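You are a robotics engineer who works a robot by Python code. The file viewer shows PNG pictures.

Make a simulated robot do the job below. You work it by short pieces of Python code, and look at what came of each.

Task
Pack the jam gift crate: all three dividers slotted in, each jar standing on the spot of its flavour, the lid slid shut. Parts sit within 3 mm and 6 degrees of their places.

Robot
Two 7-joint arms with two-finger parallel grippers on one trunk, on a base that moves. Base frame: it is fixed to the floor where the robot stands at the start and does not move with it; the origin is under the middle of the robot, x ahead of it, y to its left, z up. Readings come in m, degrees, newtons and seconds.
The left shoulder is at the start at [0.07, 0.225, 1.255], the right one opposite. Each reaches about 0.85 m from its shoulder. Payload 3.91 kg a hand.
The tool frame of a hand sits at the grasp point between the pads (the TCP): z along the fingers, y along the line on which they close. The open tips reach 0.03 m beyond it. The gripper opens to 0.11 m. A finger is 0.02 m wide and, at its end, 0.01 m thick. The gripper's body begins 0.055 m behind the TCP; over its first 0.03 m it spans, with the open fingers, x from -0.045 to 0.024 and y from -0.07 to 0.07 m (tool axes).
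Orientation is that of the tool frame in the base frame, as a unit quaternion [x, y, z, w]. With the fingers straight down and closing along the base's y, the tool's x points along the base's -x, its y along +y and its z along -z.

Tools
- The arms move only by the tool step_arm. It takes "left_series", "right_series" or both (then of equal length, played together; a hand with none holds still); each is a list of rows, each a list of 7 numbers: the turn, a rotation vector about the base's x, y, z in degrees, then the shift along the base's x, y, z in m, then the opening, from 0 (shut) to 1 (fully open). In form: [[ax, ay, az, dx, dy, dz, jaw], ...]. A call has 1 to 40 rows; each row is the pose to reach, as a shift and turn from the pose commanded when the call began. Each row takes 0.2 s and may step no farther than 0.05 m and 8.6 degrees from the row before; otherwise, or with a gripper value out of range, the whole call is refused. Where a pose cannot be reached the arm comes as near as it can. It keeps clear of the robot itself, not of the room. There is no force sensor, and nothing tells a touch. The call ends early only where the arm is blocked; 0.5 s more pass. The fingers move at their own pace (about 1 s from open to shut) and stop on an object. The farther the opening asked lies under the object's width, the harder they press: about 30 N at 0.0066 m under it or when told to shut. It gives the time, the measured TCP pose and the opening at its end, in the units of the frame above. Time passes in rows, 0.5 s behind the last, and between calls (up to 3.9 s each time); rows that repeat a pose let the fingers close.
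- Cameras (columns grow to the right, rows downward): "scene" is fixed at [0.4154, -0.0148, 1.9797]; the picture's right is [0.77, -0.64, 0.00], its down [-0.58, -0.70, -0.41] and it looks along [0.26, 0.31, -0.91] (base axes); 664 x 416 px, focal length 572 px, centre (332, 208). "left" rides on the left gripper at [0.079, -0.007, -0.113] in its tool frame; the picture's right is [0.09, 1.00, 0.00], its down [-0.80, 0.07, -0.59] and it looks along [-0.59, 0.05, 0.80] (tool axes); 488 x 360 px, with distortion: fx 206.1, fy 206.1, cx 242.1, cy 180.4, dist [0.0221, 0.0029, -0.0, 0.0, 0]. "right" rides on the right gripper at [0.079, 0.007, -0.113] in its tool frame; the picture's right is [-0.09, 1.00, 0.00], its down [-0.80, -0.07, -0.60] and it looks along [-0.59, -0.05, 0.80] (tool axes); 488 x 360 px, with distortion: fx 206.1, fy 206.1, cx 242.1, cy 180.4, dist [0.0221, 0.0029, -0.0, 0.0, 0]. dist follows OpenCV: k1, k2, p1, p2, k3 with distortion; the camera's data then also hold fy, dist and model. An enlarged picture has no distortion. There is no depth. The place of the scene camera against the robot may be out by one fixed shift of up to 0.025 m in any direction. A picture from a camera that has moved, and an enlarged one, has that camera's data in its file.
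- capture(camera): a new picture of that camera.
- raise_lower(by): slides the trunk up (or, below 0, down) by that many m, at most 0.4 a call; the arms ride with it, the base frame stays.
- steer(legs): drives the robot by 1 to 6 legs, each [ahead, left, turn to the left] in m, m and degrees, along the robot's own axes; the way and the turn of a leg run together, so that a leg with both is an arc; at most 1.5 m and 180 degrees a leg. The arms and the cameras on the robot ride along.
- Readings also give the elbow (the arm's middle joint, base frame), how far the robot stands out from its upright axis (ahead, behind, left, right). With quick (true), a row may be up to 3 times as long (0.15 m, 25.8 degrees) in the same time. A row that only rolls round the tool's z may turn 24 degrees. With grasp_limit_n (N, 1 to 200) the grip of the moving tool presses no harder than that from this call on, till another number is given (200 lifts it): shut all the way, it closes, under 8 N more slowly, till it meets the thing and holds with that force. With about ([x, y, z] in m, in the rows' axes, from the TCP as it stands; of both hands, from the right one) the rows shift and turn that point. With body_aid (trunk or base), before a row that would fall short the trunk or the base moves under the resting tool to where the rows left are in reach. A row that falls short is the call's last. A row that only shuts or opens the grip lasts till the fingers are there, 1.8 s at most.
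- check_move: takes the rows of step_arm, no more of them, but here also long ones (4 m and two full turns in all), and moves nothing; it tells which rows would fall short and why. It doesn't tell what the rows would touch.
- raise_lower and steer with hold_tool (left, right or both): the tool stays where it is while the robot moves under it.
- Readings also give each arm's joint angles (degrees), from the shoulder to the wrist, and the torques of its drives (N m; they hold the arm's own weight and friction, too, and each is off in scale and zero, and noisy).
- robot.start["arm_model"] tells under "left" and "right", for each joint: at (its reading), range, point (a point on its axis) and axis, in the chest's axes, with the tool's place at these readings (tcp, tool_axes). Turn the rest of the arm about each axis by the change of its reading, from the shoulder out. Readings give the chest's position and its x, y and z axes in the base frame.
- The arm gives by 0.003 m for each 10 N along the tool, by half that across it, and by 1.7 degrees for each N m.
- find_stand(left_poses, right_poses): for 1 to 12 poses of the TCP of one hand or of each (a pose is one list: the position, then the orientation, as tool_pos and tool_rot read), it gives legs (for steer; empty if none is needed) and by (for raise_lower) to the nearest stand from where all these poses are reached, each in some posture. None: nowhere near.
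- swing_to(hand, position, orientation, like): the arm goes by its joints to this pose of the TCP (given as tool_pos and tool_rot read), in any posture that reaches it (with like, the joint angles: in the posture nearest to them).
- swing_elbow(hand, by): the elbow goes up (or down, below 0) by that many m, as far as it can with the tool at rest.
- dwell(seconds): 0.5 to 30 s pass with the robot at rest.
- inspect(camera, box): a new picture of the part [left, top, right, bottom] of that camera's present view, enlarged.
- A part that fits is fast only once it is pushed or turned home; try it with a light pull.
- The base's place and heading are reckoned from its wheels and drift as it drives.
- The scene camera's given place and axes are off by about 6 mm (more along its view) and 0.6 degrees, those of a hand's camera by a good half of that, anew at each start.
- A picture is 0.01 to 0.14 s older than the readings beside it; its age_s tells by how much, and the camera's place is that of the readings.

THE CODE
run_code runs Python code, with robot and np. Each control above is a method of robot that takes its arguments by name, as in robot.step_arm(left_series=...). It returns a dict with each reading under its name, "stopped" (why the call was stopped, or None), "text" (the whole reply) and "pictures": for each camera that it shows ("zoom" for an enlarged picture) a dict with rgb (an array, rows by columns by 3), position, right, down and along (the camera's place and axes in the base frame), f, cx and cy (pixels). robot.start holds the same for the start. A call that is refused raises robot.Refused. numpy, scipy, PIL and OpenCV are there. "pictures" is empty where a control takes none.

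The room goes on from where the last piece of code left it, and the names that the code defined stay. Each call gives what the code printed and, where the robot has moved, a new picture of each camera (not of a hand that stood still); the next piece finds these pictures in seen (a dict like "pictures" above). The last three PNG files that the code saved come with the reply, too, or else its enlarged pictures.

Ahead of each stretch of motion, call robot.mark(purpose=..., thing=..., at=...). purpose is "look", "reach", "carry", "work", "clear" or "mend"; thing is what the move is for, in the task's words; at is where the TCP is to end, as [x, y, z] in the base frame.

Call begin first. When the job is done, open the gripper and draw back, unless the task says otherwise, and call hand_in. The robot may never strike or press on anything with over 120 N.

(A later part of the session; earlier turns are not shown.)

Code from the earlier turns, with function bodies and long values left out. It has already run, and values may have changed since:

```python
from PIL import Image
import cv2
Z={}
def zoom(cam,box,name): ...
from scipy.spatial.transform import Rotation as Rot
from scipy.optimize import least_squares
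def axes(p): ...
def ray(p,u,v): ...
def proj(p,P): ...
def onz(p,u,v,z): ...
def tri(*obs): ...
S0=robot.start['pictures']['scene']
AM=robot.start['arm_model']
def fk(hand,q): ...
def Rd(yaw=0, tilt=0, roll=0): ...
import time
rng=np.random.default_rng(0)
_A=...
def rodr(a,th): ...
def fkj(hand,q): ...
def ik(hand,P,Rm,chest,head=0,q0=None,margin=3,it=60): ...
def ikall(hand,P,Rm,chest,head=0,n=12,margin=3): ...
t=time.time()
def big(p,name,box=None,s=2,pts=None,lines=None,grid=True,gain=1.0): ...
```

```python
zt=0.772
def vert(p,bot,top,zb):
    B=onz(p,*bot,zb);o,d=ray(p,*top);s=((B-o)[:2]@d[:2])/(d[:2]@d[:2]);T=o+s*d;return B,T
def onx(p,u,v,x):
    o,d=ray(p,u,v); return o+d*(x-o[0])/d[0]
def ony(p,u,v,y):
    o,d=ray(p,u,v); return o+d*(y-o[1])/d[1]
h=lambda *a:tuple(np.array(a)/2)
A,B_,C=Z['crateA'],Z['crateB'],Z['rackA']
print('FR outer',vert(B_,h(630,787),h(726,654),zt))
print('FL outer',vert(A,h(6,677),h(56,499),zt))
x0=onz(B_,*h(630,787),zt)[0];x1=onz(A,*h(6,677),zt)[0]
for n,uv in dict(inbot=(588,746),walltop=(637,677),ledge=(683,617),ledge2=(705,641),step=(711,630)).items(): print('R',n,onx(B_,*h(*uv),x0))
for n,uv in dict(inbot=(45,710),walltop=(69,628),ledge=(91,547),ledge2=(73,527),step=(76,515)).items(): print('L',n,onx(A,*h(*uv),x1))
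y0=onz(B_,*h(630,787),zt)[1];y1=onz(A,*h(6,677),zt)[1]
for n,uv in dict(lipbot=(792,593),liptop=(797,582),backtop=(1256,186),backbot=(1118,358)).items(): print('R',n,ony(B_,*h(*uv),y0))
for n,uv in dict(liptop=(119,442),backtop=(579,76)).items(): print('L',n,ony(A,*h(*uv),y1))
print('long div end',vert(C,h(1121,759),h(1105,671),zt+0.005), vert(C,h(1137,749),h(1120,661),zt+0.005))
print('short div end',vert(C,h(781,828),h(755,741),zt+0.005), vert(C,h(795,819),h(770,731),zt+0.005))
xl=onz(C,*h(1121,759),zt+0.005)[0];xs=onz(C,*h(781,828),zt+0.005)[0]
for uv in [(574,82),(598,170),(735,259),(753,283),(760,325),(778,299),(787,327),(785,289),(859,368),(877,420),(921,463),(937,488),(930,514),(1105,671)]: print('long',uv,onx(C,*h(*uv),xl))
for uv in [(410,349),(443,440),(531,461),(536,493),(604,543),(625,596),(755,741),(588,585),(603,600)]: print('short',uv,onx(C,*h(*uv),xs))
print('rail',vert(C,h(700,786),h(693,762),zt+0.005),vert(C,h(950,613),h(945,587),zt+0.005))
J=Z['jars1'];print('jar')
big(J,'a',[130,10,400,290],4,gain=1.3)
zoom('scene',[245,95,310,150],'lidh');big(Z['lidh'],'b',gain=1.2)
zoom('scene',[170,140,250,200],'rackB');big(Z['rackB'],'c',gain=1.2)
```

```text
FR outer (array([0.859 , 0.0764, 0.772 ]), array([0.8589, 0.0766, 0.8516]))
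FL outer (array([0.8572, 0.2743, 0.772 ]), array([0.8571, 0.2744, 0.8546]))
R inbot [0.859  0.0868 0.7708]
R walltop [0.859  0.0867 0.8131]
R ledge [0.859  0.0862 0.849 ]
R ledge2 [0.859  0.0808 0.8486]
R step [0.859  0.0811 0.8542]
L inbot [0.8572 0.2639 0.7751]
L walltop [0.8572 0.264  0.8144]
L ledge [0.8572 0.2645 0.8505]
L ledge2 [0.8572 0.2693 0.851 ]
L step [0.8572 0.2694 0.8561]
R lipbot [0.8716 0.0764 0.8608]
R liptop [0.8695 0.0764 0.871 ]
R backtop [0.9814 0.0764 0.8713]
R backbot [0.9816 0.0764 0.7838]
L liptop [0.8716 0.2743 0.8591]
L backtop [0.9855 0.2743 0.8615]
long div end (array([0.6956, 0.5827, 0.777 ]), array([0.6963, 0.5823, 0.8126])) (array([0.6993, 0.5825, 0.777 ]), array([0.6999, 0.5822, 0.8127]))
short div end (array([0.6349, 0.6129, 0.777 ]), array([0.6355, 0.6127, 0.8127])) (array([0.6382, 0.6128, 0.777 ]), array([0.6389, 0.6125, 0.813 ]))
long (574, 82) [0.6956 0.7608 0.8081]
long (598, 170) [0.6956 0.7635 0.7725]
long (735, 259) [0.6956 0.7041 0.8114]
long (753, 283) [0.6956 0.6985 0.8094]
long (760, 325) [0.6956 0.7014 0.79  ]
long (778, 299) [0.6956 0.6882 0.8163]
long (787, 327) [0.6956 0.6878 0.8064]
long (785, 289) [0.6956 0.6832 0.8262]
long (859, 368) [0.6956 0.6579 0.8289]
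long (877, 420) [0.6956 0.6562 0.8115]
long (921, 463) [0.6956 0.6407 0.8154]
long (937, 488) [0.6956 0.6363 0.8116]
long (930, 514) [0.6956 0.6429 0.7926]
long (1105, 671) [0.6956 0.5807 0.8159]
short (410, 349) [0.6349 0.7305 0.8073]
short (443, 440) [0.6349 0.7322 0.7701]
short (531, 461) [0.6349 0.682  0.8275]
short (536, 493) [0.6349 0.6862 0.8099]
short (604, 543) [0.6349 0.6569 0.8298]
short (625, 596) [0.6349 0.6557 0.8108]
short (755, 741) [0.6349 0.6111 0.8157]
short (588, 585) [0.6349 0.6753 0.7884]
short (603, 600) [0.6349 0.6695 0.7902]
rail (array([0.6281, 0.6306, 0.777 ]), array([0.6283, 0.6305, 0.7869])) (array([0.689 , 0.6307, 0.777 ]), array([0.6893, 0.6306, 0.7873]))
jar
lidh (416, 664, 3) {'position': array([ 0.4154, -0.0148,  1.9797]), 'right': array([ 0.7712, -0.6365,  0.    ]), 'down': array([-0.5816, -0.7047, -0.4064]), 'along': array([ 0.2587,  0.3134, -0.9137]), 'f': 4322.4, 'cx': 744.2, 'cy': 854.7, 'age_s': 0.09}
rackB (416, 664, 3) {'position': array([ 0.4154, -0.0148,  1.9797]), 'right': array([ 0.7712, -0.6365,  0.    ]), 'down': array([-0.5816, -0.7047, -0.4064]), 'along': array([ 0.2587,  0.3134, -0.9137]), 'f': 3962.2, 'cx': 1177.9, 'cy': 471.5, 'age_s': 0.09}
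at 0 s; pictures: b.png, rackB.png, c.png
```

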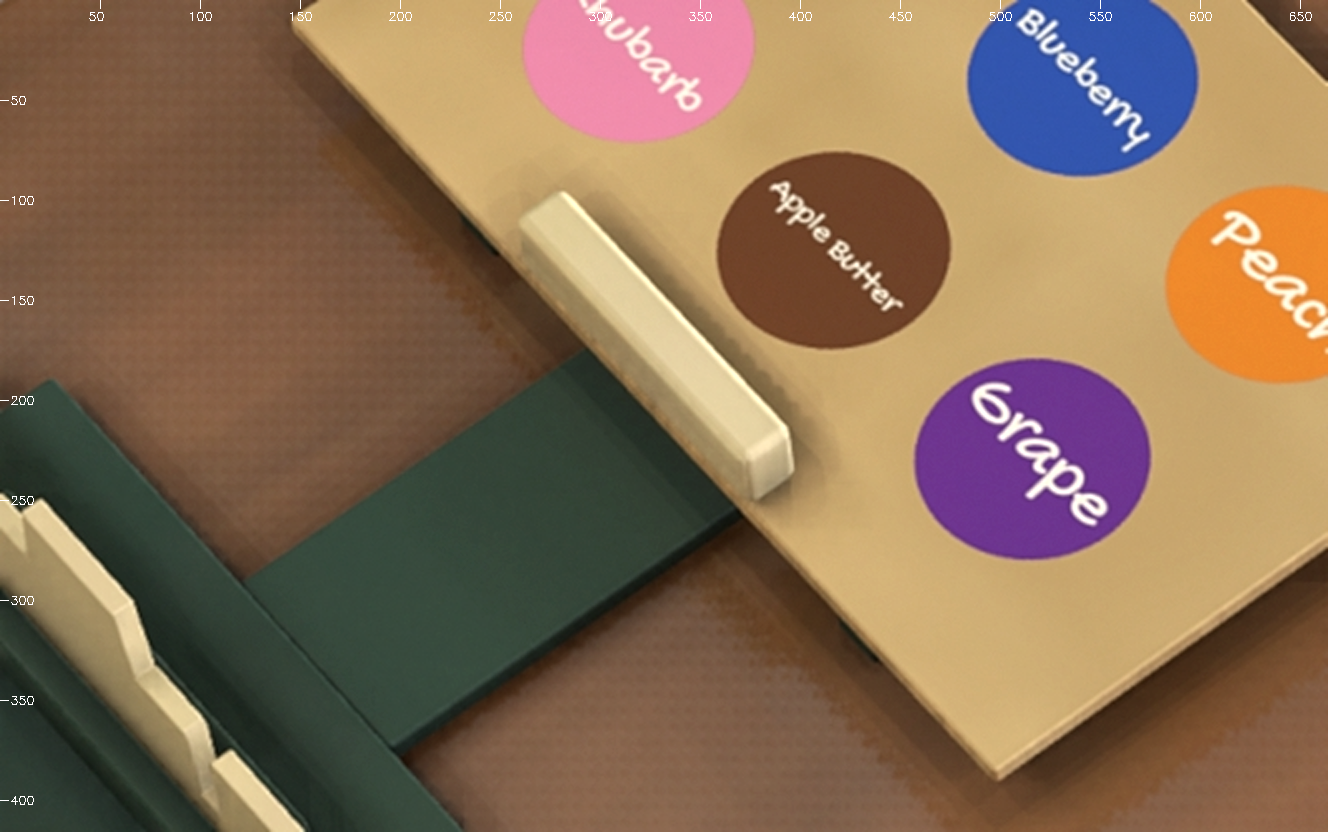

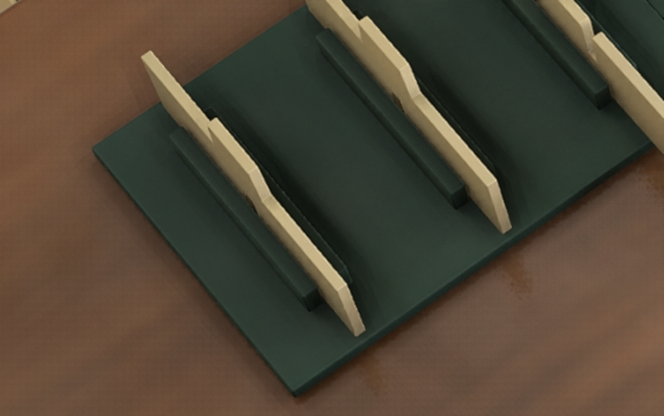

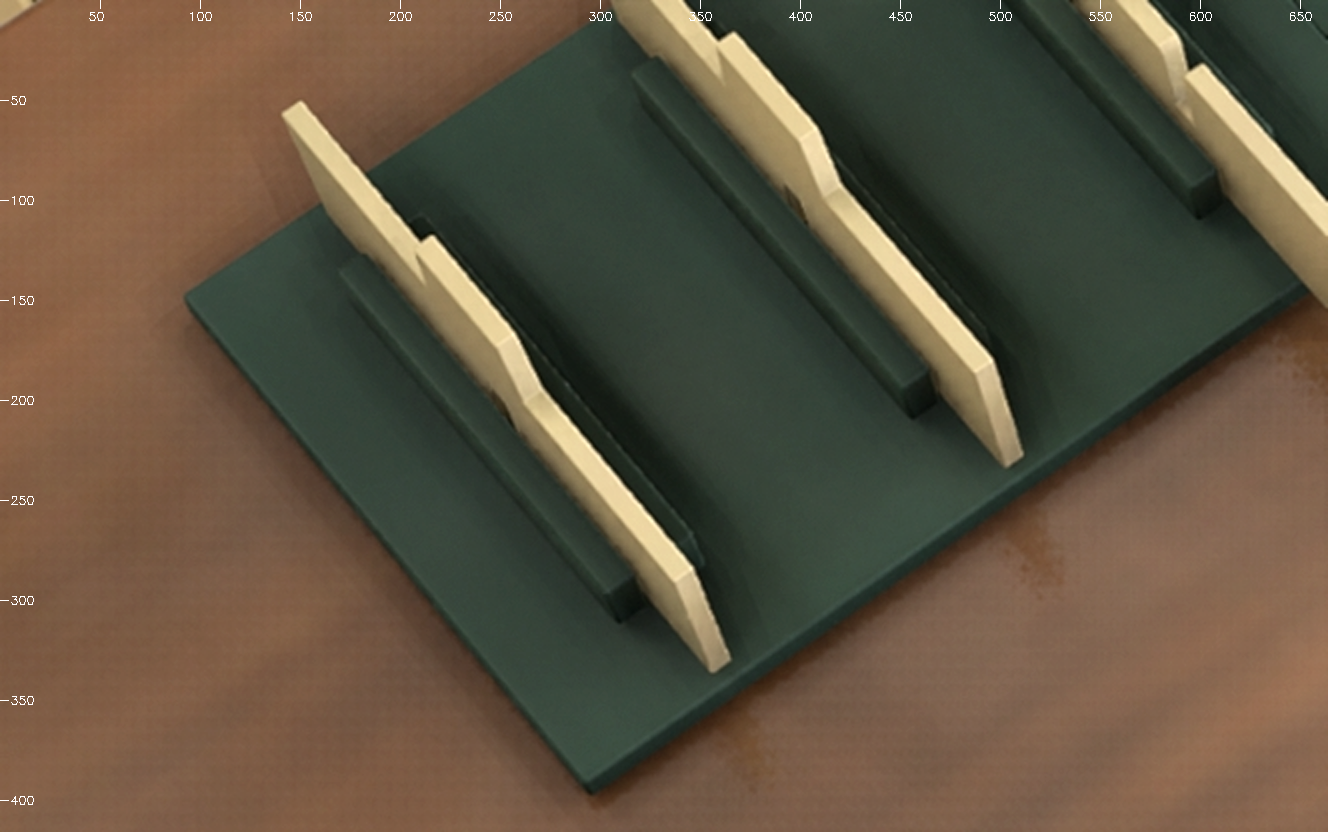

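```python
zoom('scene',[290,172,345,215],'jp');big(Z['jp'],'a',[150,0,520,416],2,gain=1.3)
zoom('right',[410,152,478,228],'jr');big(Z['jr'],'b',s=3,gain=1.3)
zoom('right',[405,212,488,278],'cr');big(Z['cr'],'c',s=3,gain=1.2)
```

```text
jp (416, 664, 3) {'position': array([ 0.4154, -0.0148,  1.9797]), 'right': array([ 0.7712, -0.6365,  0.    ]), 'down': array([-0.5816, -0.7047, -0.4064]), 'along': array([ 0.2587,  0.3134, -0.9137]), 'f': 5528.7, 'cx': 472.3, 'cy': 348.3, 'age_s': 0.09}
jr (360, 488, 3) {'position': array([ 0.3609, -0.3224,  1.2314]), 'right': array([ 0.0878,  0.9961, -0.0013]), 'down': array([ 0.8012, -0.0699,  0.5942]), 'along': array([ 0.5918, -0.0532, -0.8043]), 'f': 991.3, 'cx': -676.2, 'cy': 134.3, 'age_s': 0.052}
cr (360, 488, 3) {'position': array([ 0.3609, -0.3224,  1.2314]), 'right': array([ 0.0878,  0.9961, -0.0013]), 'down': array([ 0.8012, -0.0699,  0.5942]), 'along': array([ 0.5918, -0.0532, -0.8043]), 'f': 1136.4, 'cx': -846.8, 'cy': -168.2, 'age_s': 0.052}
at 0 s; pictures: b.png, cr.png, c.png
```

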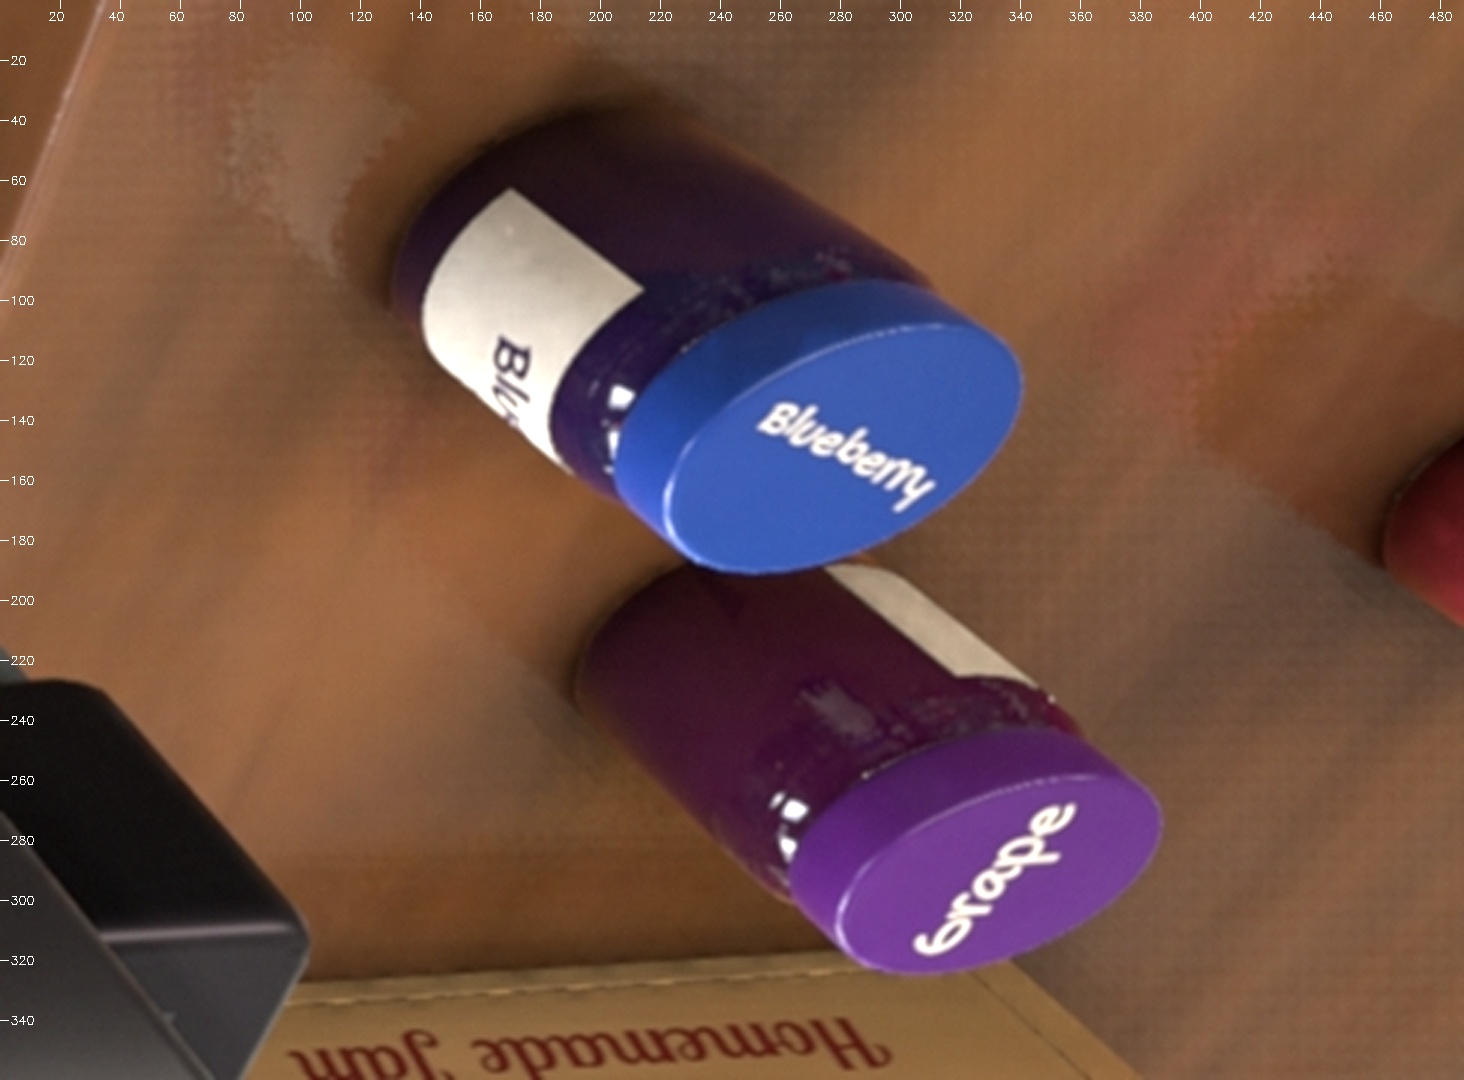

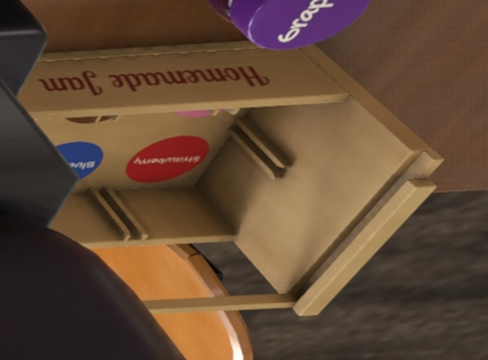

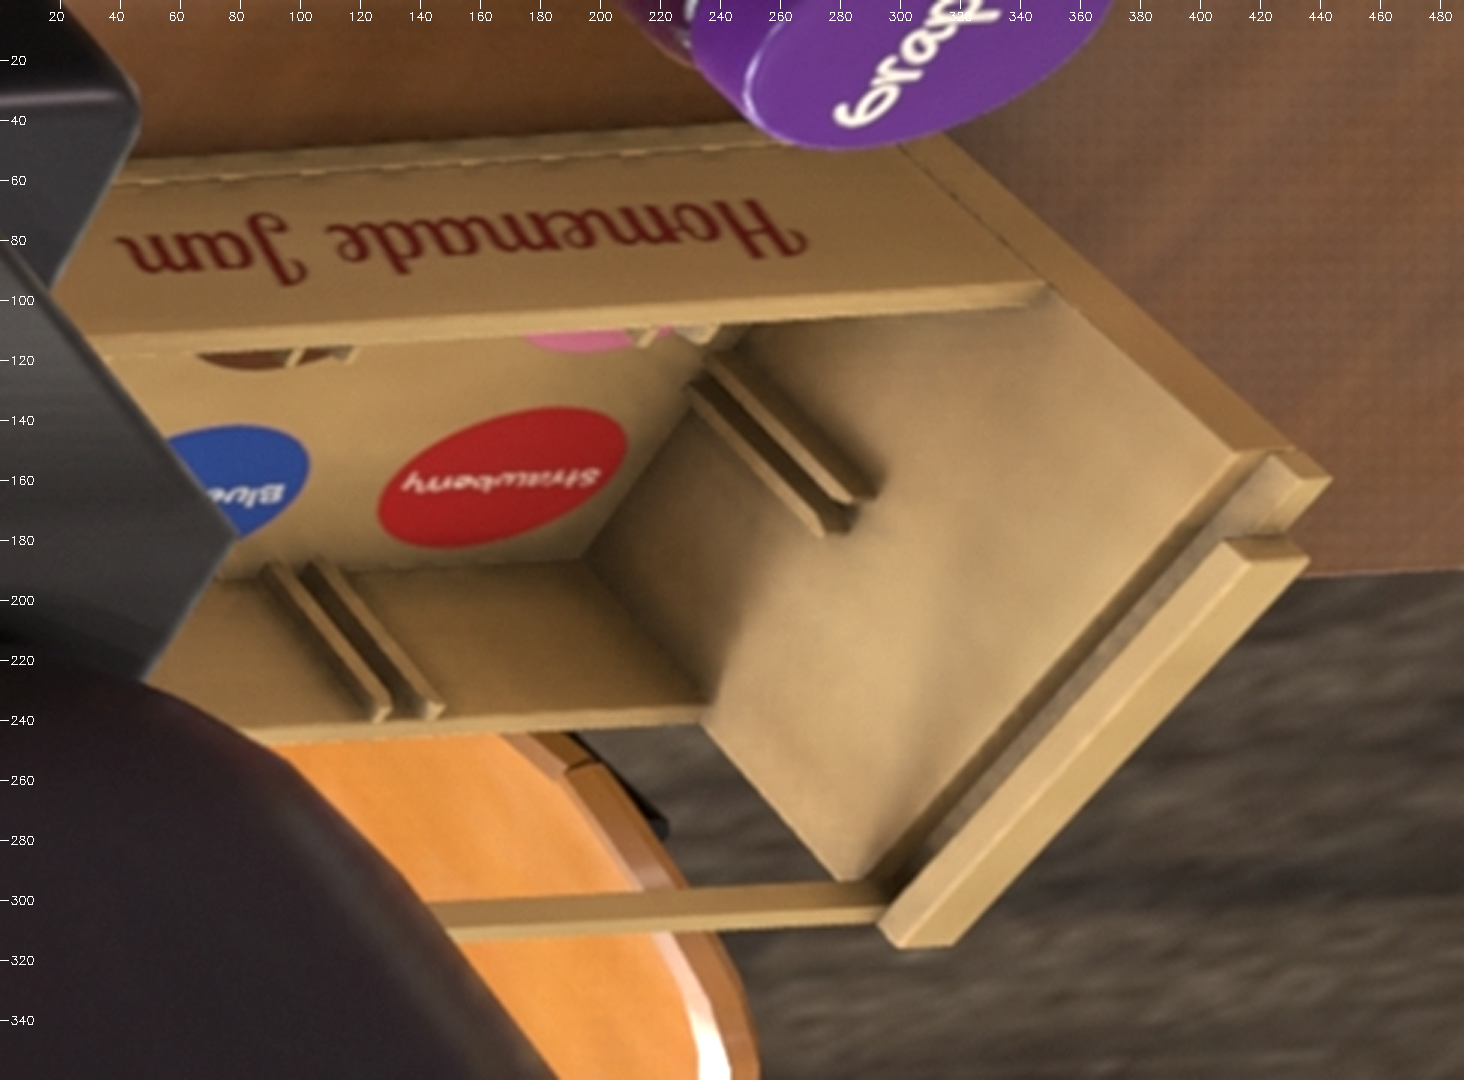

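```python
def adj(p,d):
    # d: shift(3) base, rotvec(3) base
    q=dict(p);R=Rot.from_rotvec(d[3:6]).as_matrix();M=axes(p)@R.T
    q['position']=np.array(p['position'])+d[:3];q['right'],q['down'],q['along']=M;return q
names=['W','L','tw','hw','hl','hg','ht','gd','sb','hf','tf','pit']
g0=dict(W=.0635,L=.099,tw=.01,hw=.042,hl=.078,hg=.084,ht=.089,gd=.005,sb=.014,hf=.005,tf=.005,pit=.06)
t3=lambda *a:tuple(np.array(a)/3)
CR=Z['cr']
obs=[('s',B_,h(630,787),'(-W,-L,0)'),('s',B_,h(726,654),'(-W,-L,hg)'),('s',B_,h(588,746),'(-W,-L+tw,0)'),('s',B_,h(637,677),'(-W,-L+tw,hw)'),
('s',B_,h(683,617),'(-W,-L+tw,hl)'),('s',B_,h(711,630),'(-W,-L+tw-gd,hg)'),('s',B_,h(792,593),'(-W+sb,-L,hg)'),('s',B_,h(797,582),'(-W+sb,-L,ht)'),('s',B_,h(757,545),'(-W+sb,-L+tw,ht)'),
('s',B_,h(1256,186),'(W,-L,ht)'),('s',B_,h(1217,147),'(W,-L+tw,ht)'),('s',B_,h(1118,358),'(W,-L,0)'),
('s',A,h(6,677),'(-W,L,0)'),('s',A,h(56,499),'(-W,L,hg)'),('s',A,h(45,710),'(-W,L-tw,0)'),('s',A,h(69,628),'(-W,L-tw,hw)'),('s',A,h(88,614),'(-W+tf,L-tw,hw)'),('s',A,h(91,547),'(-W,L-tw,hl)'),('s',A,h(76,515),'(-W,L-tw+gd,hg)'),
('s',A,h(119,442),'(-W+sb,L,ht)'),('s',A,h(158,474),'(-W+sb,L-tw,ht)'),('s',A,h(155,486),'(-W+sb,L-tw,hg)'),('s',A,h(579,76),'(W,L,ht)'),('s',A,h(614,111),'(W,L-tw,ht)'),('s',A,h(568,230),'(W,L-tw,hw)'),('s',A,h(551,245),'(W-tf,L-tw,hw)'),('s',A,h(513,328),'(W-tf,L-tw,hf)'),
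('s',A,h(510,513),'(pit/2,pit,hf)'),('s',B_,h(848,308),'(pit/2,-pit,hf)'),('s',Z['crate'],(335.5,203.5),'(pit/2,0,hf)'),
('r',CR,t3(1333,480),'(-W,L,hg)'),('r',CR,t3(1300,481),'(-W,L-tw+gd,hg)'),('r',CR,t3(1233,452),'(-W,L-tw,hl)'),('r',CR,t3(1044,282),'(-W,L-tw,hw)'),('r',CR,t3(1309,560),'(-W+sb,L,ht)'),('r',CR,t3(1248,562),'(-W+sb,L-tw,ht)'),('r',CR,t3(1225,541),'(-W+sb,L-tw,hg)'),
('r',CR,t3(953,944),'(W,L,ht)'),('r',CR,t3(899,947),'(W,L-tw,ht)'),('r',CR,t3(878,924),'(W,L-tw,hg)'),('r',CR,t3(843,880),'(W,L-tw,hl)'),('r',CR,t3(701,723),'(W,L-tw,hw)'),('r',CR,t3(712,706),'(W-tf,L-tw,hw)'),('r',CR,t3(581,558),'(W-tf,L-tw,hf)'),('r',CR,t3(502,477),'(pit/2,pit,hf)')]
def res(x):
    g=dict(zip(names,x[:12]));cx,cy,z0,yaw=x[12:16];ds=x[16:22];dr=x[22:28];dl=x[28:34];Rz=rodr([0,0,1],yaw);r=[]
    for c,p,uv,e in obs:
        P=Rz@np.array(eval(e,{},g),float)+[cx,cy,z0];r+=list(proj(adj(p,ds if c=='s' else dr),P)[0]-uv)
    NR=[x[34],x[35],z0];NL=[x[36],x[37],z0]
    r+=list(proj(adj(Z['r3'],dr),NR)[0]-(196,160))+list(proj(adj(Z['l1'],dl),NR)[0]-(62,77))+list(proj(adj(Z['l2'],dl),NL)[0]-(337,102))+list((proj(adj(Z['tc1'],ds),NL)[0]-(256,218))/3)
    r+=list(ds[:3]/0.015)+list(ds[3:]/0.007)+list(dr[:3]/0.003)+list(dr[3:]/0.005)+list(dl[:3]/0.003)+list(dl[3:]/0.005)
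    return np.array(r)
x0=np.r_[[g0[n] for n in names],.94,.165,.772,0,np.zeros(18),.43,0,.43,.8]
s=least_squares(res,x0);x=s.x
print({n:round(v*1000,1) for n,v in zip(names,x[:12])});print(x[12:15],np.degrees(x[15]));print(x[16:22],x[22:28],x[28:34],x[34:]);print(res(x).round(1))
DS=x[16:22].copy();DR0=x[22:28].copy();G=dict(zip(names,x[:12]));CP=x[12:16].copy()
def circ(c,r,n=40):
    a=np.linspace(0,2*np.pi,n);return np.c_[c[0]+r*np.cos(a),c[1]+r*np.sin(a),np.full(n,c[2])]
jr=adj(Z['jr'],DR0);T,e=tri((adj(Z['jars2'],DS),539,173),(jr,*t3(844,448)));print(T,e)
big(jr,'b',s=3,gain=1.3,lines=[circ(T,.024),circ(T-[0,0,.012],.024),circ([T[0],T[1],CP[2]],.025)])
big(adj(Z['jars2'],DS),'a',[440,90,640,290],5,gain=1.3,lines=[circ(T,.024),circ([T[0],T[1],CP[2]],.025)])
```

```text
{'W': np.float64(64.2), 'L': np.float64(98.6), 'tw': np.float64(9.7), 'hw': np.float64(39.6), 'hl': np.float64(75.2), 'hg': np.float64(82.1), 'ht': np.float64(87.1), 'gd': np.float64(5.2), 'sb': np.float64(14.5), 'hf': np.float64(5.2), 'tf': np.float64(5.1), 'pit': np.float64(60.6)}
[0.9357 0.1741 0.7912] 0.09100602119845858
[ 0.0088 -0.0019  0.0138  0.0021 -0.0041 -0.0037] [-0.0009  0.0006 -0.002   0.0028  0.0065  0.0038] [ 0.0006 -0.0005  0.0014 -0.0008 -0.0013 -0.0006] [0.4251 0.0135 0.4222 0.795 ]
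[-0.8 -0.2  1.9 -3.2  1.2  0.4 -0.3  1.9 -1.4  0.6 -0.1 -1.  -1.   1.1 -0.1  2.  -0.6 -0.4  0.1 -0.3 -1.  -0.7  0.4 -0.2  0.8 -0.6  1.4 -1.1 -1.3  1.1 -0.8
  0.6 -0.2 -0.6  0.   1.8  0.  -0.3  1.4 -2.1  0.5  0.8  0.2  0.6 -0.7  0.   0.5  0.6 -0.6 -0.5 -1.7 -0.3  1.  -1.9  0.4  0.5  0.8  0.9  0.   0.8 -0.4  0.1
  0.9  0.3 -0.4 -0.9  1.7  0.3 -0.2  0.3 -0.4  0.7 -1.7 -0.7  0.   0.  -0.2 -0.1 -0.5 -0.8  1.2  2.5 -0.  -0.7  0.4 -0.2  0.5 -0.2 -0.7 -0.7  0.   0.  -0.1
  0.1  0.   0.1 -0.   0.1  0.6 -0.1  0.9  0.3 -0.6 -0.5 -0.3  0.2 -0.7  0.6  1.3  0.8  0.2 -0.2  0.5 -0.2 -0.3 -0.1]
[0.6754 0.1016 0.8591] [0.0001, 0.0001]
at 0 s; pictures: b.png, a.png
```

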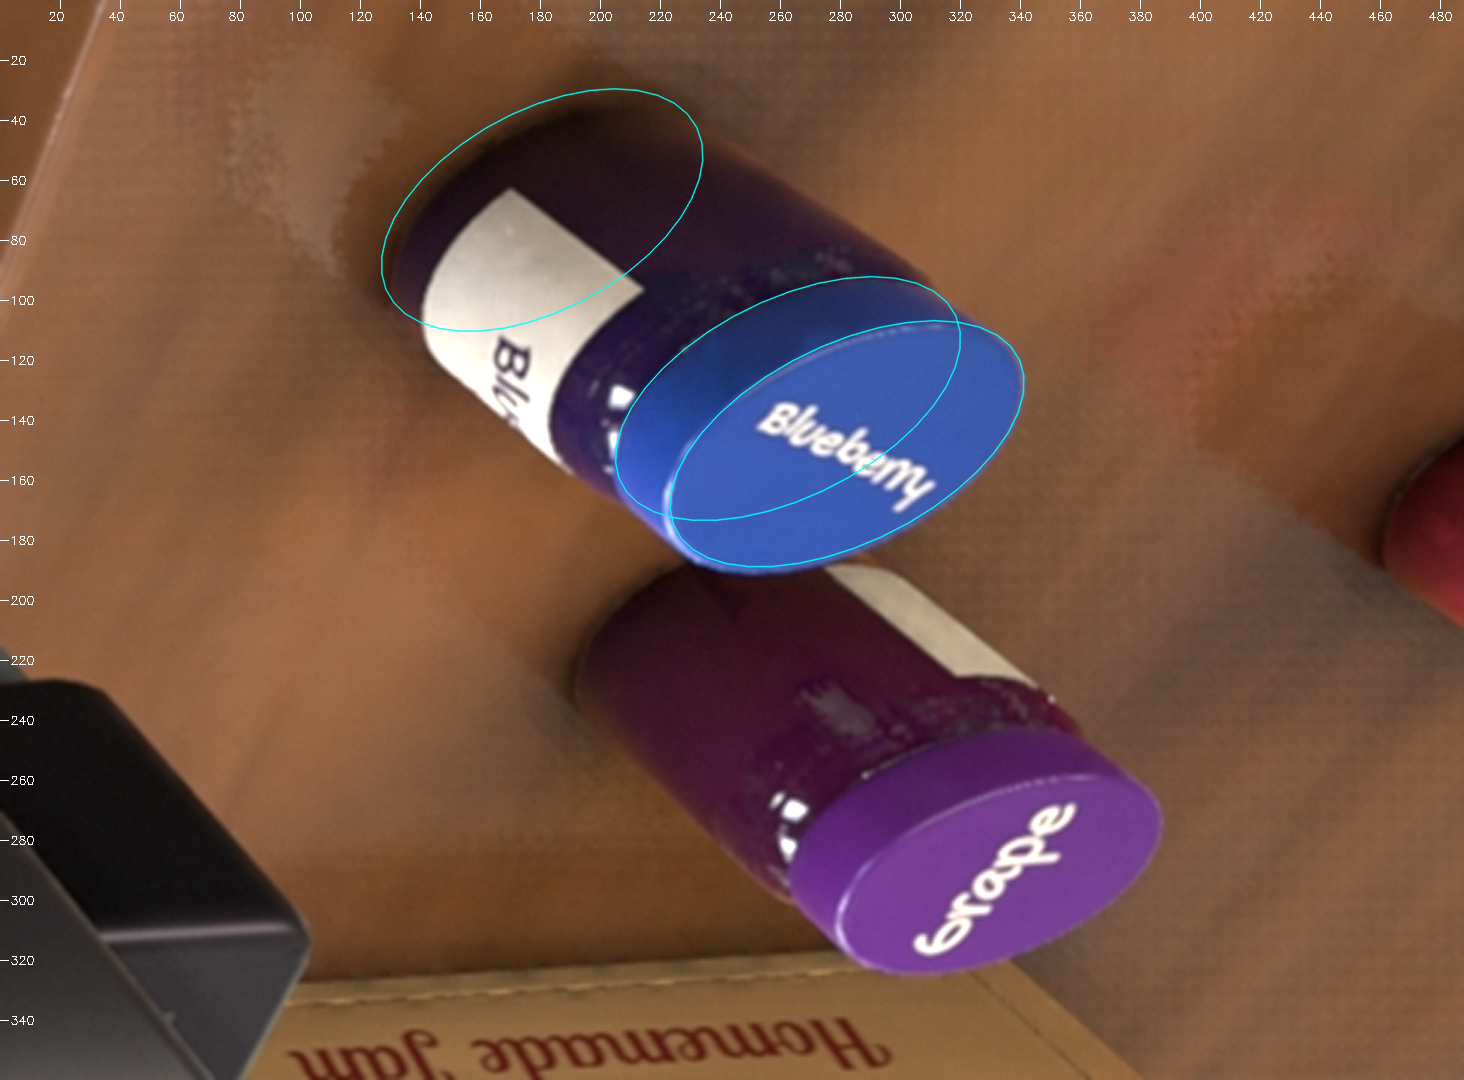

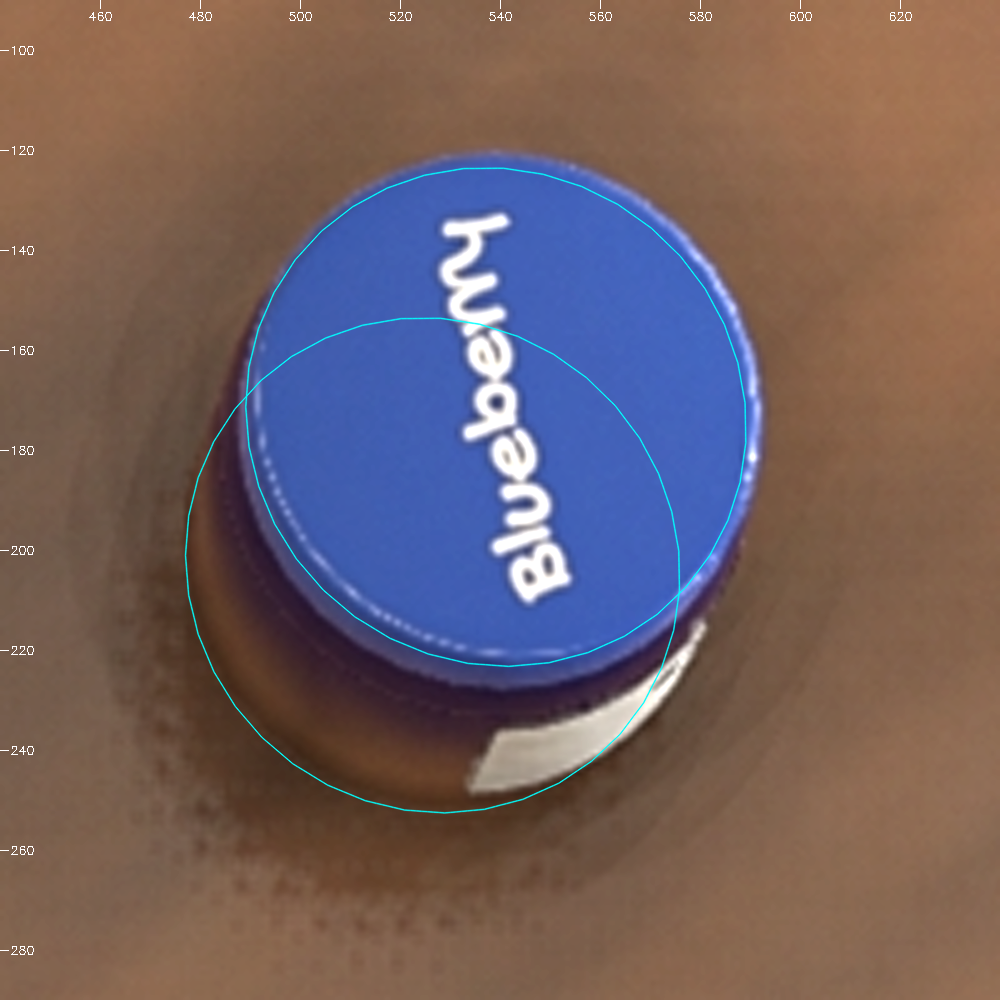

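```python
zoom('right',[85,135,195,225],'fl');zoom('right',[290,125,400,215],'fr');zoom('scene',[120,290,180,335],'fs')
import os
for n in ('fl','fr','fs'): os.remove(n+'.png')
Rt=Rot.from_quat(robot.start['right_tool_rot']).as_matrix();pt=np.array(robot.start['right_tool_pos'])
def fbox(sg,w=0.055,t=0.01,z0=0.03,z1=-0.03):
    c=lambda x,y,z:pt+Rt@np.array([x,sg*y,z])
    return [[c(-.01,w,z0),c(.01,w,z0),c(.01,w+t,z0),c(-.01,w+t,z0),c(-.01,w,z0)],[c(.01,w,z0),c(.01,w,z1)],[c(.01,w+t,z0),c(.01,w+t,z1)],[c(-.01,w,z0),c(-.01,w,z1)],[c(-.01,w,0),c(.01,w,0),c(.01,w+t,0)]]
big(Z['fl'],'a',s=3,gain=1.6,lines=fbox(-1));big(Z['fr'],'b',s=3,gain=1.6,lines=fbox(1));big(Z['fs'],'c',s=2,gain=1.5)
```

```text
fl (360, 488, 3) {'position': array([ 0.3609, -0.3224,  1.2314]), 'right': array([ 0.0878,  0.9961, -0.0013]), 'down': array([ 0.8012, -0.0699,  0.5942]), 'along': array([ 0.5918, -0.0532, -0.8043]), 'f': 825.2, 'cx': 648.3, 'cy': 181.3, 'age_s': 0.052}
fr (360, 488, 3) {'position': array([ 0.3609, -0.3224,  1.2314]), 'right': array([ 0.0878,  0.9961, -0.0013]), 'down': array([ 0.8012, -0.0699,  0.5942]), 'along': array([ 0.5918, -0.0532, -0.8043]), 'f': 825.2, 'cx': -163.7, 'cy': 221.1, 'age_s': 0.052}
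fs (416, 664, 3) {'position': array([ 0.4154, -0.0148,  1.9797]), 'right': array([ 0.7712, -0.6365,  0.    ]), 'down': array([-0.5816, -0.7047, -0.4064]), 'along': array([ 0.2587,  0.3134, -0.9137]), 'f': 5283.0, 'cx': 2014.5, 'cy': -758.0, 'age_s': 0.09}
at 0 s; pictures: a.png, b.png, c.png
```

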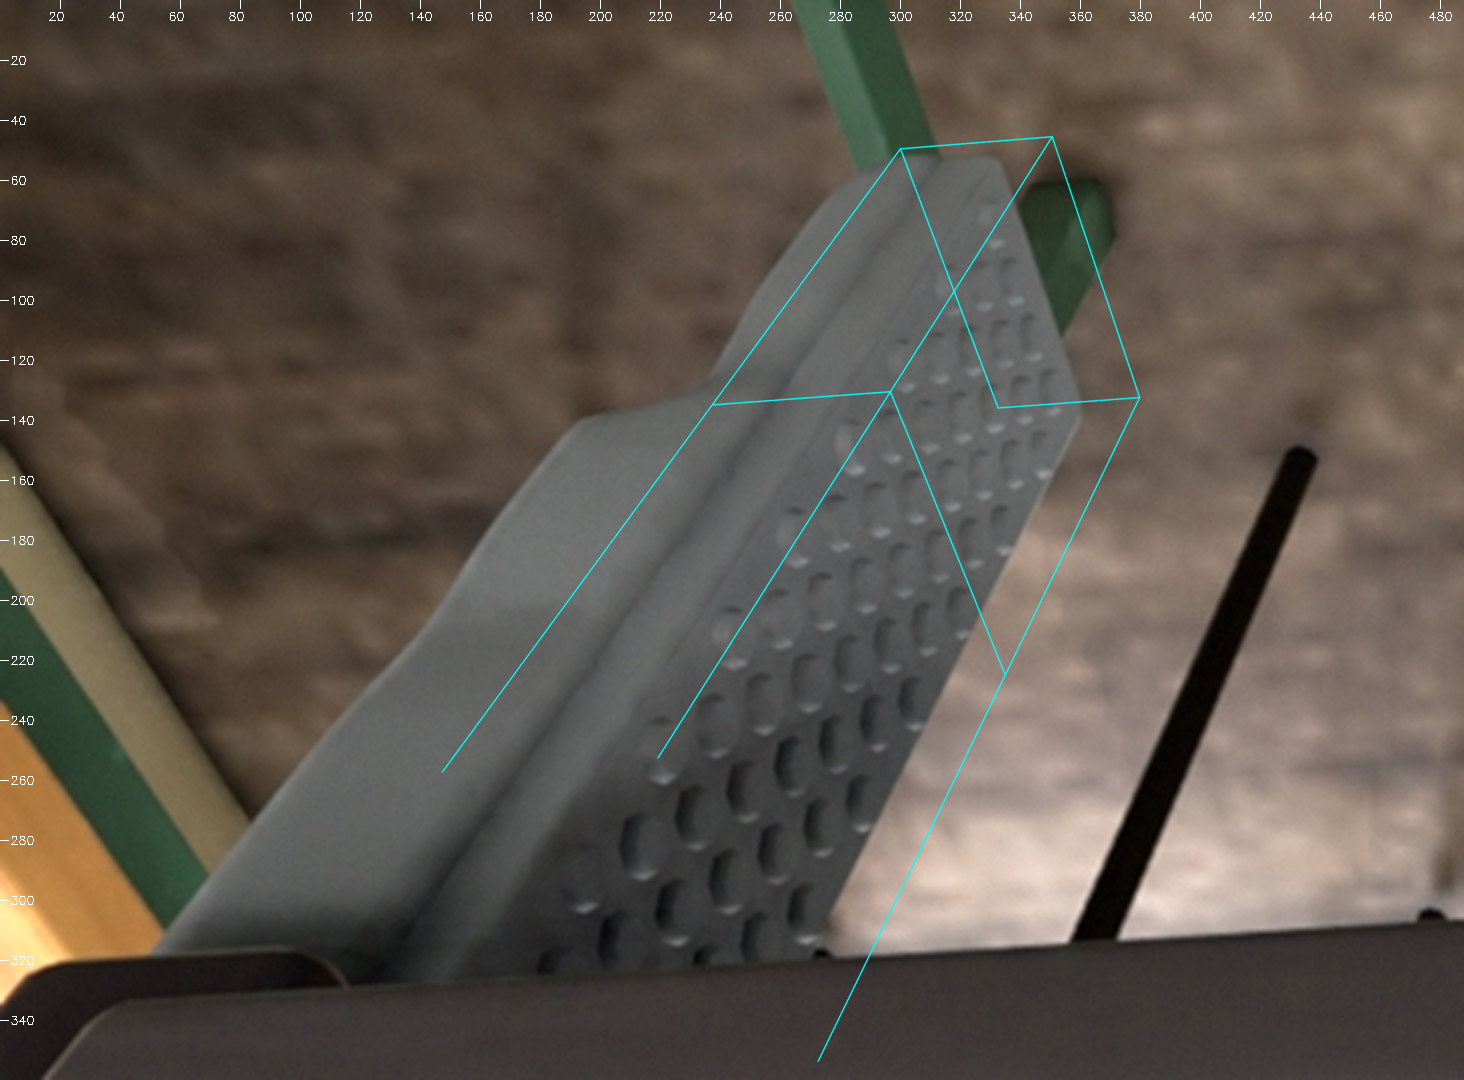

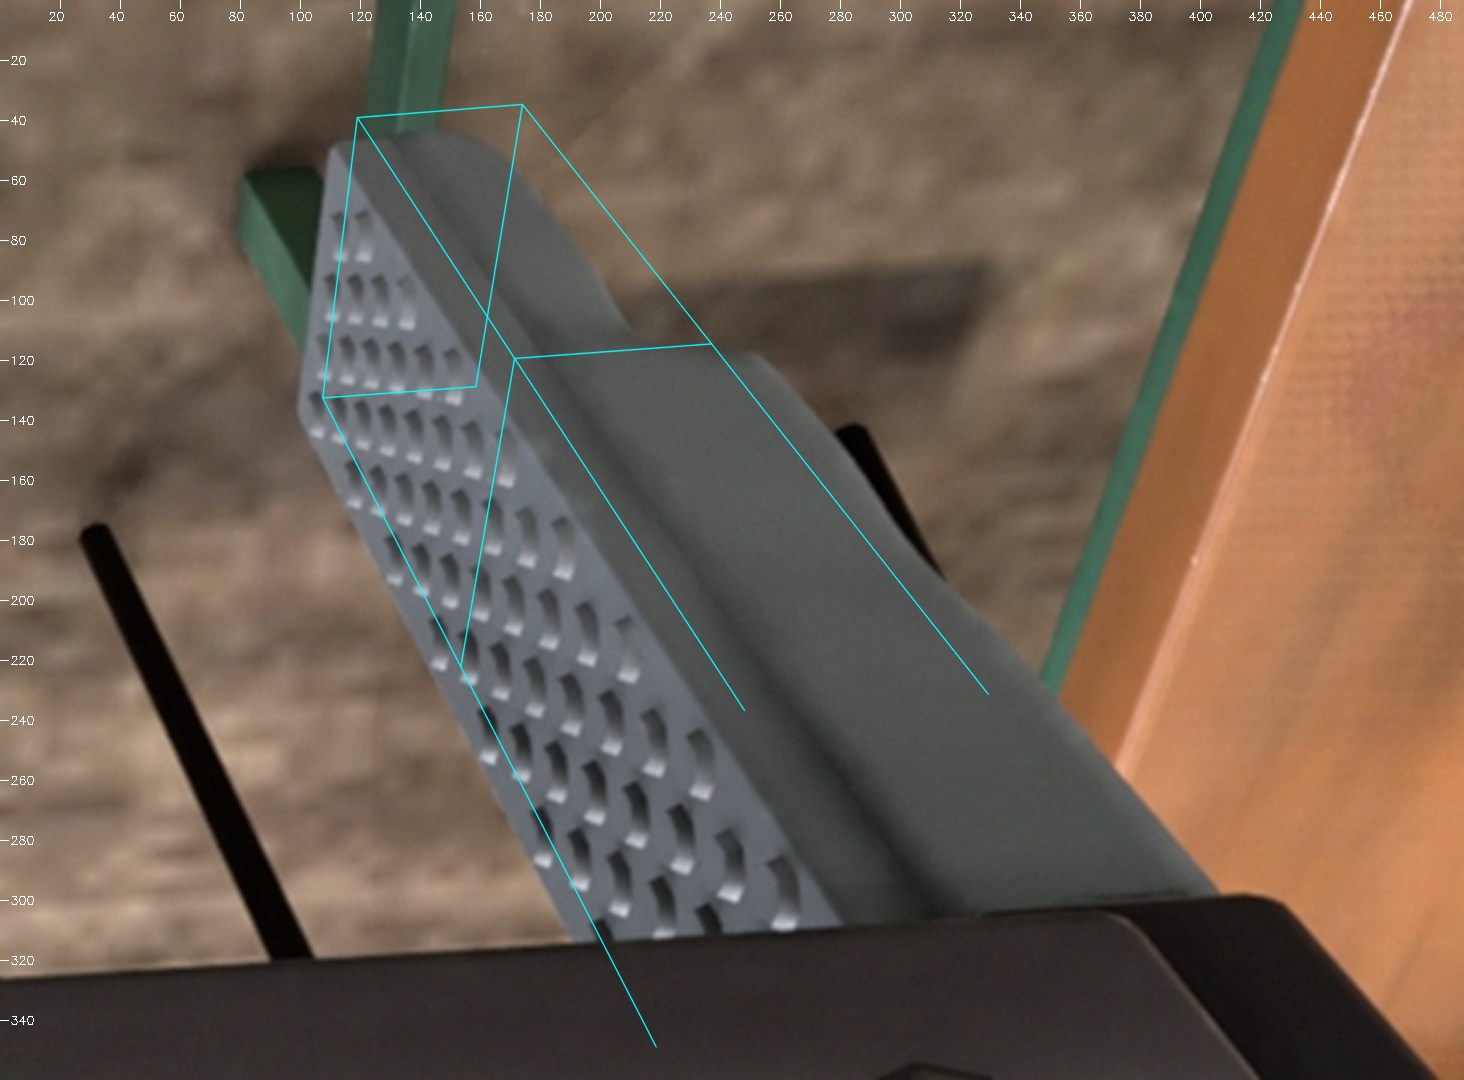

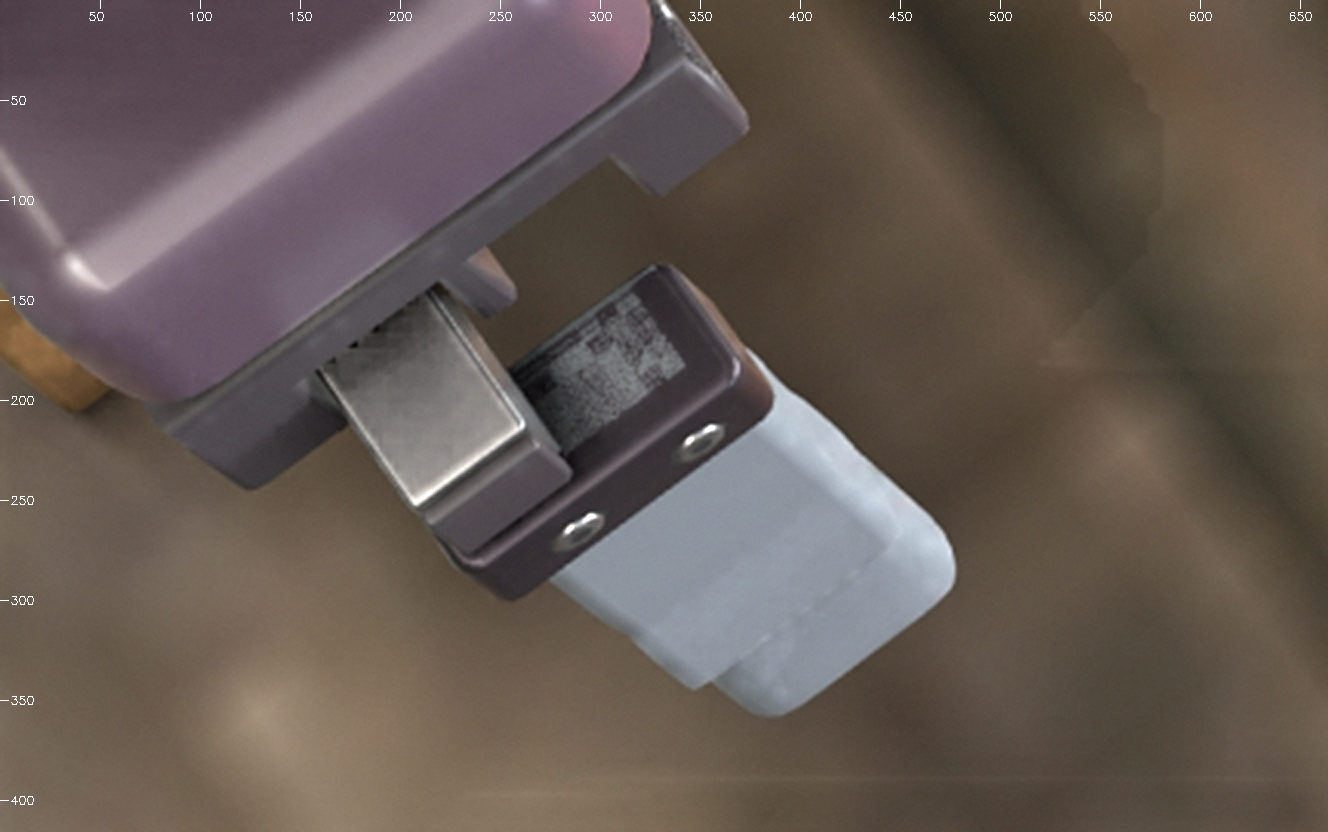

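```python
zt=0.791
JP={n:onz(adj(Z[p],DS),u,v,zt+0.068) for n,p,u,v in [('straw','jars2',102.5,218),('blue','jars2',539.5,171.5),('peach','jars1',195,62),('rhub','jars1',316,204),('apple','jars1',177,301),('grape','jars1',494,344)]}
print(JP)
Cs=adj(C,DS);RB=adj(Z['rackB'],DS)
print('tabs',onz(Cs,*h(830,322),zt+0.057),onz(Cs,*h(574,494),zt+0.057),onz(Cs,*h(311,672),zt+0.057))
print('handle',onz(adj(Z['lidh'],DS),*h(655,325),zt+0.03))
cx,cy=CP[:2]
poses=[('dl',[0.71,0.668,0.86],90),('ds2',[0.59,0.668,0.86],90),('ds2u',[0.59,0.668,0.95],90),('lid',[0.81,0.655,0.84],90),('cl',[cx,cy,0.86],90),('clu',[cx,cy,0.97],90),('cs',[cx,cy-.03,0.86],0),('csu',[cx,cy-.03,0.97],0),
 ('pe',[cx+.03,cy-.06,0.88],45),('peu',[cx+.03,cy-.06,0.99],45),('st',[cx+.03,cy+.06,0.88],-45),('jst',[0.5,0.215,0.88],-45),('jbl',[0.675,0.1,0.88],0),('lidin',[cx-.18,cy,0.9],90)]
def seed(P,yaw,chest,head):
    d=rodr([0,0,1],np.radians(-head))@(np.array(P)-chest)-[0.066,0.225,0];az=np.degrees(np.arctan2(d[1],d[0]))
    return [30,15,az*0.8,70,0,-90,0]
def score(bx,by,head,dz,verbose=False):
    ch=np.array([bx,by,1.255+dz]);w=0
    for n,P,yaw in poses:
        best=None
        for sg in (1,-1):
            q0=seed(P,yaw,ch,head);q0[2]*=sg
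            p,R,_,_=fkj('left',q0);Rc=rodr([0,0,1],np.radians(-head))@Rd(yaw);m=R.T@Rc;q0[6]=-np.degrees(np.arctan2(m[1,0],m[0,0]))
            r=ik('left',P,Rd(yaw),ch,head,q0,margin=5,it=40)
            if best is None or r[1]+5*r[2]<best[1]+5*best[2]:best=r
            if r[1]<0.5:break
        if verbose:print(n,best[0].round(0),round(best[1],1),round(best[2],1))
        w=max(w,best[1]+5*best[2])
    return w
t=time.time()
for head in (0,-20,-40,-60):
  for bx in (0.3,0.36,0.42):
    print(head,bx,[[round(score(bx,by,head,dz)) for dz in (-0.05,0.03,0.1)] for by in (0.34,0.40)])
print(time.time()-t)
```

```text
{'straw': array([0.5011, 0.2185, 0.859 ]), 'blue': array([0.676 , 0.1021, 0.859 ]), 'peach': array([0.7552, 0.4352, 0.859 ]), 'rhub': array([0.7512, 0.3116, 0.859 ]), 'apple': array([0.6454, 0.3172, 0.859 ]), 'grape': array([0.7744, 0.1746, 0.859 ])}
tabs [0.7127 0.6677 0.848 ] [0.6524 0.6678 0.848 ] [0.5918 0.6677 0.848 ]
handle [0.816  0.6598 0.821 ]
0 0.3 [[240, 264, 269], [254, 295, 310]]
0 0.36 [[201, 176, 239], [258, 219, 288]]
0 0.42 [[173, 161, 152], [232, 223, 211]]
-20 0.3 [[116, 48, 73], [119, 95, 120]]
-20 0.36 [[123, 44, 29], [135, 79, 82]]
-20 0.42 [[135, 59, 16], [167, 108, 62]]
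-40 0.3 [[75, 6, 0], [132, 44, 33]]
-40 0.36 [[106, 35, 0], [130, 75, 14]]
-40 0.42 [[125, 53, 31], [130, 97, 90]]
-60 0.3 [[115, 42, 0], [114, 28, 2]]
-60 0.36 [[131, 59, 0], [121, 55, 46]]
-60 0.42 [[146, 75, 29], [146, 71, 54]]
42.05288028717041
at 0 s; pictures: none, as the robot has not moved
```

```python
Q=lambda yaw,**k:Rot.from_matrix(Rd(yaw,**k)).as_quat().tolist()
PS=[[0.592,0.668,0.86]+Q(90),[0.592,0.668,0.95]+Q(90),[0.713,0.668,0.86]+Q(90),[0.816,0.66,0.84]+Q(90),[cx,cy,0.86]+Q(90),[cx,cy,0.97]+Q(90),[cx+.03,cy-.06,0.88]+Q(45),[cx+.03,cy-.06,0.99]+Q(45),[0.501,0.2185,0.88]+Q(-45),[0.501,0.2185,0.97]+Q(-45),[cx-.18,cy,0.9]+Q(90)]
r=robot.find_stand(left_poses=PS);print(r['text'])
r=robot.find_stand(left_poses=PS[:8]);print(r['text'])
r=robot.find_stand(left_poses=PS[6:10]);print(r['text'])
for a in [(0.32,0.37,-45,0.08),(0.30,0.37,-55,0.08)]:
    print(a);score(*a,verbose=True)
```

```text
legs: [[0.3, 0.45, 0.0], [0.0, 0.0, -90.0]]
by: 0.1
legs: [[0.3, 0.375, 0.0], [0.0, 0.0, -60.0]]
by: -0.1
legs: [[0.45, -0.3, 0.0]]
by: 0.0
(0.32, 0.37, -45, 0.08)
dl [  9. -18. 108. 113. -49. -95.  77.] 0.0 0.0
ds2 [  11.  102. -120.  124.   19.  -20. -148.] 0.0 0.0
ds2u [  34.  -16.  142.  137.  -39. -105.   33.] 0.0 0.0
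lid [ -2.  -9.  77. 101.  -4. -92.  62.] 0.0 0.0
cl [ 26.   4.   7.  62.   2. -89. 126.] 0.0 0.0
clu [  28.    4.    7.   77.    2. -106.  126.] 0.0 0.0
cs [ 31.   3.   5.  56.   2. -87.  38.] 0.1 0.0
csu [  32.    3.    4.   72.    2. -104.   38.] 0.0 0.0
pe [ 42.   3.   4.  41.   1. -84.  84.] 0.0 0.0
peu [  42.    3.    3.   59.    2. -102.   84.] 0.0 0.0
st [ 24.   6.  14.  68.   1. -93. -17.] 0.0 0.0
jst [-13.  18. -51. 118.   8. -97.  46.] 0.1 0.0
jbl [  6.  -2. -25.  92.   6. -98.  64.] 0.0 0.0
lidin [   1.    0.   -9.  100.    3. -102.  141.] 0.0 0.0
(0.3, 0.37, -55, 0.08)
dl [  5. -16. 107. 111.  -5. -94.  43.] 0.0 0.0
ds2 [ 21. -18. 140. 119. -26. -92.  34.] 0.0 0.0
ds2u [  23.  -15.  139.  133.  -16. -107.   23.] 0.0 0.0
lid [  0.  -5.  92.  97.  -5. -92.  58.] 0.1 0.0
cl [ 21.   8.  20.  68.   0. -91. 123.] 0.0 0.0
clu [  23.    9.   20.   82.    0. -107.  123.] 0.0 0.0
cs [ 25.   8.  17.  63.   0. -89.  36.] 0.0 0.0
csu [  27.    9.   17.   78.    0. -106.   36.] 0.0 0.0
pe [ 35.  11.  15.  51.   0. -87.  82.] 0.1 0.0
peu [  36.   11.   15.   67.    0. -104.   82.] 0.0 0.0
st [ 19.  11.  28.  72.  -0. -94. -19.] 0.0 0.0
jst [-22.  20. -40. 123.   7. -94.  46.] 0.0 0.0
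jbl [ -0.   1. -12.  99.   4. -99.  63.] 0.0 0.0
lidin [  -4.    0.    5.  106.    2. -102.  138.] 0.0 0.0
at 0 s; pictures: scene
```

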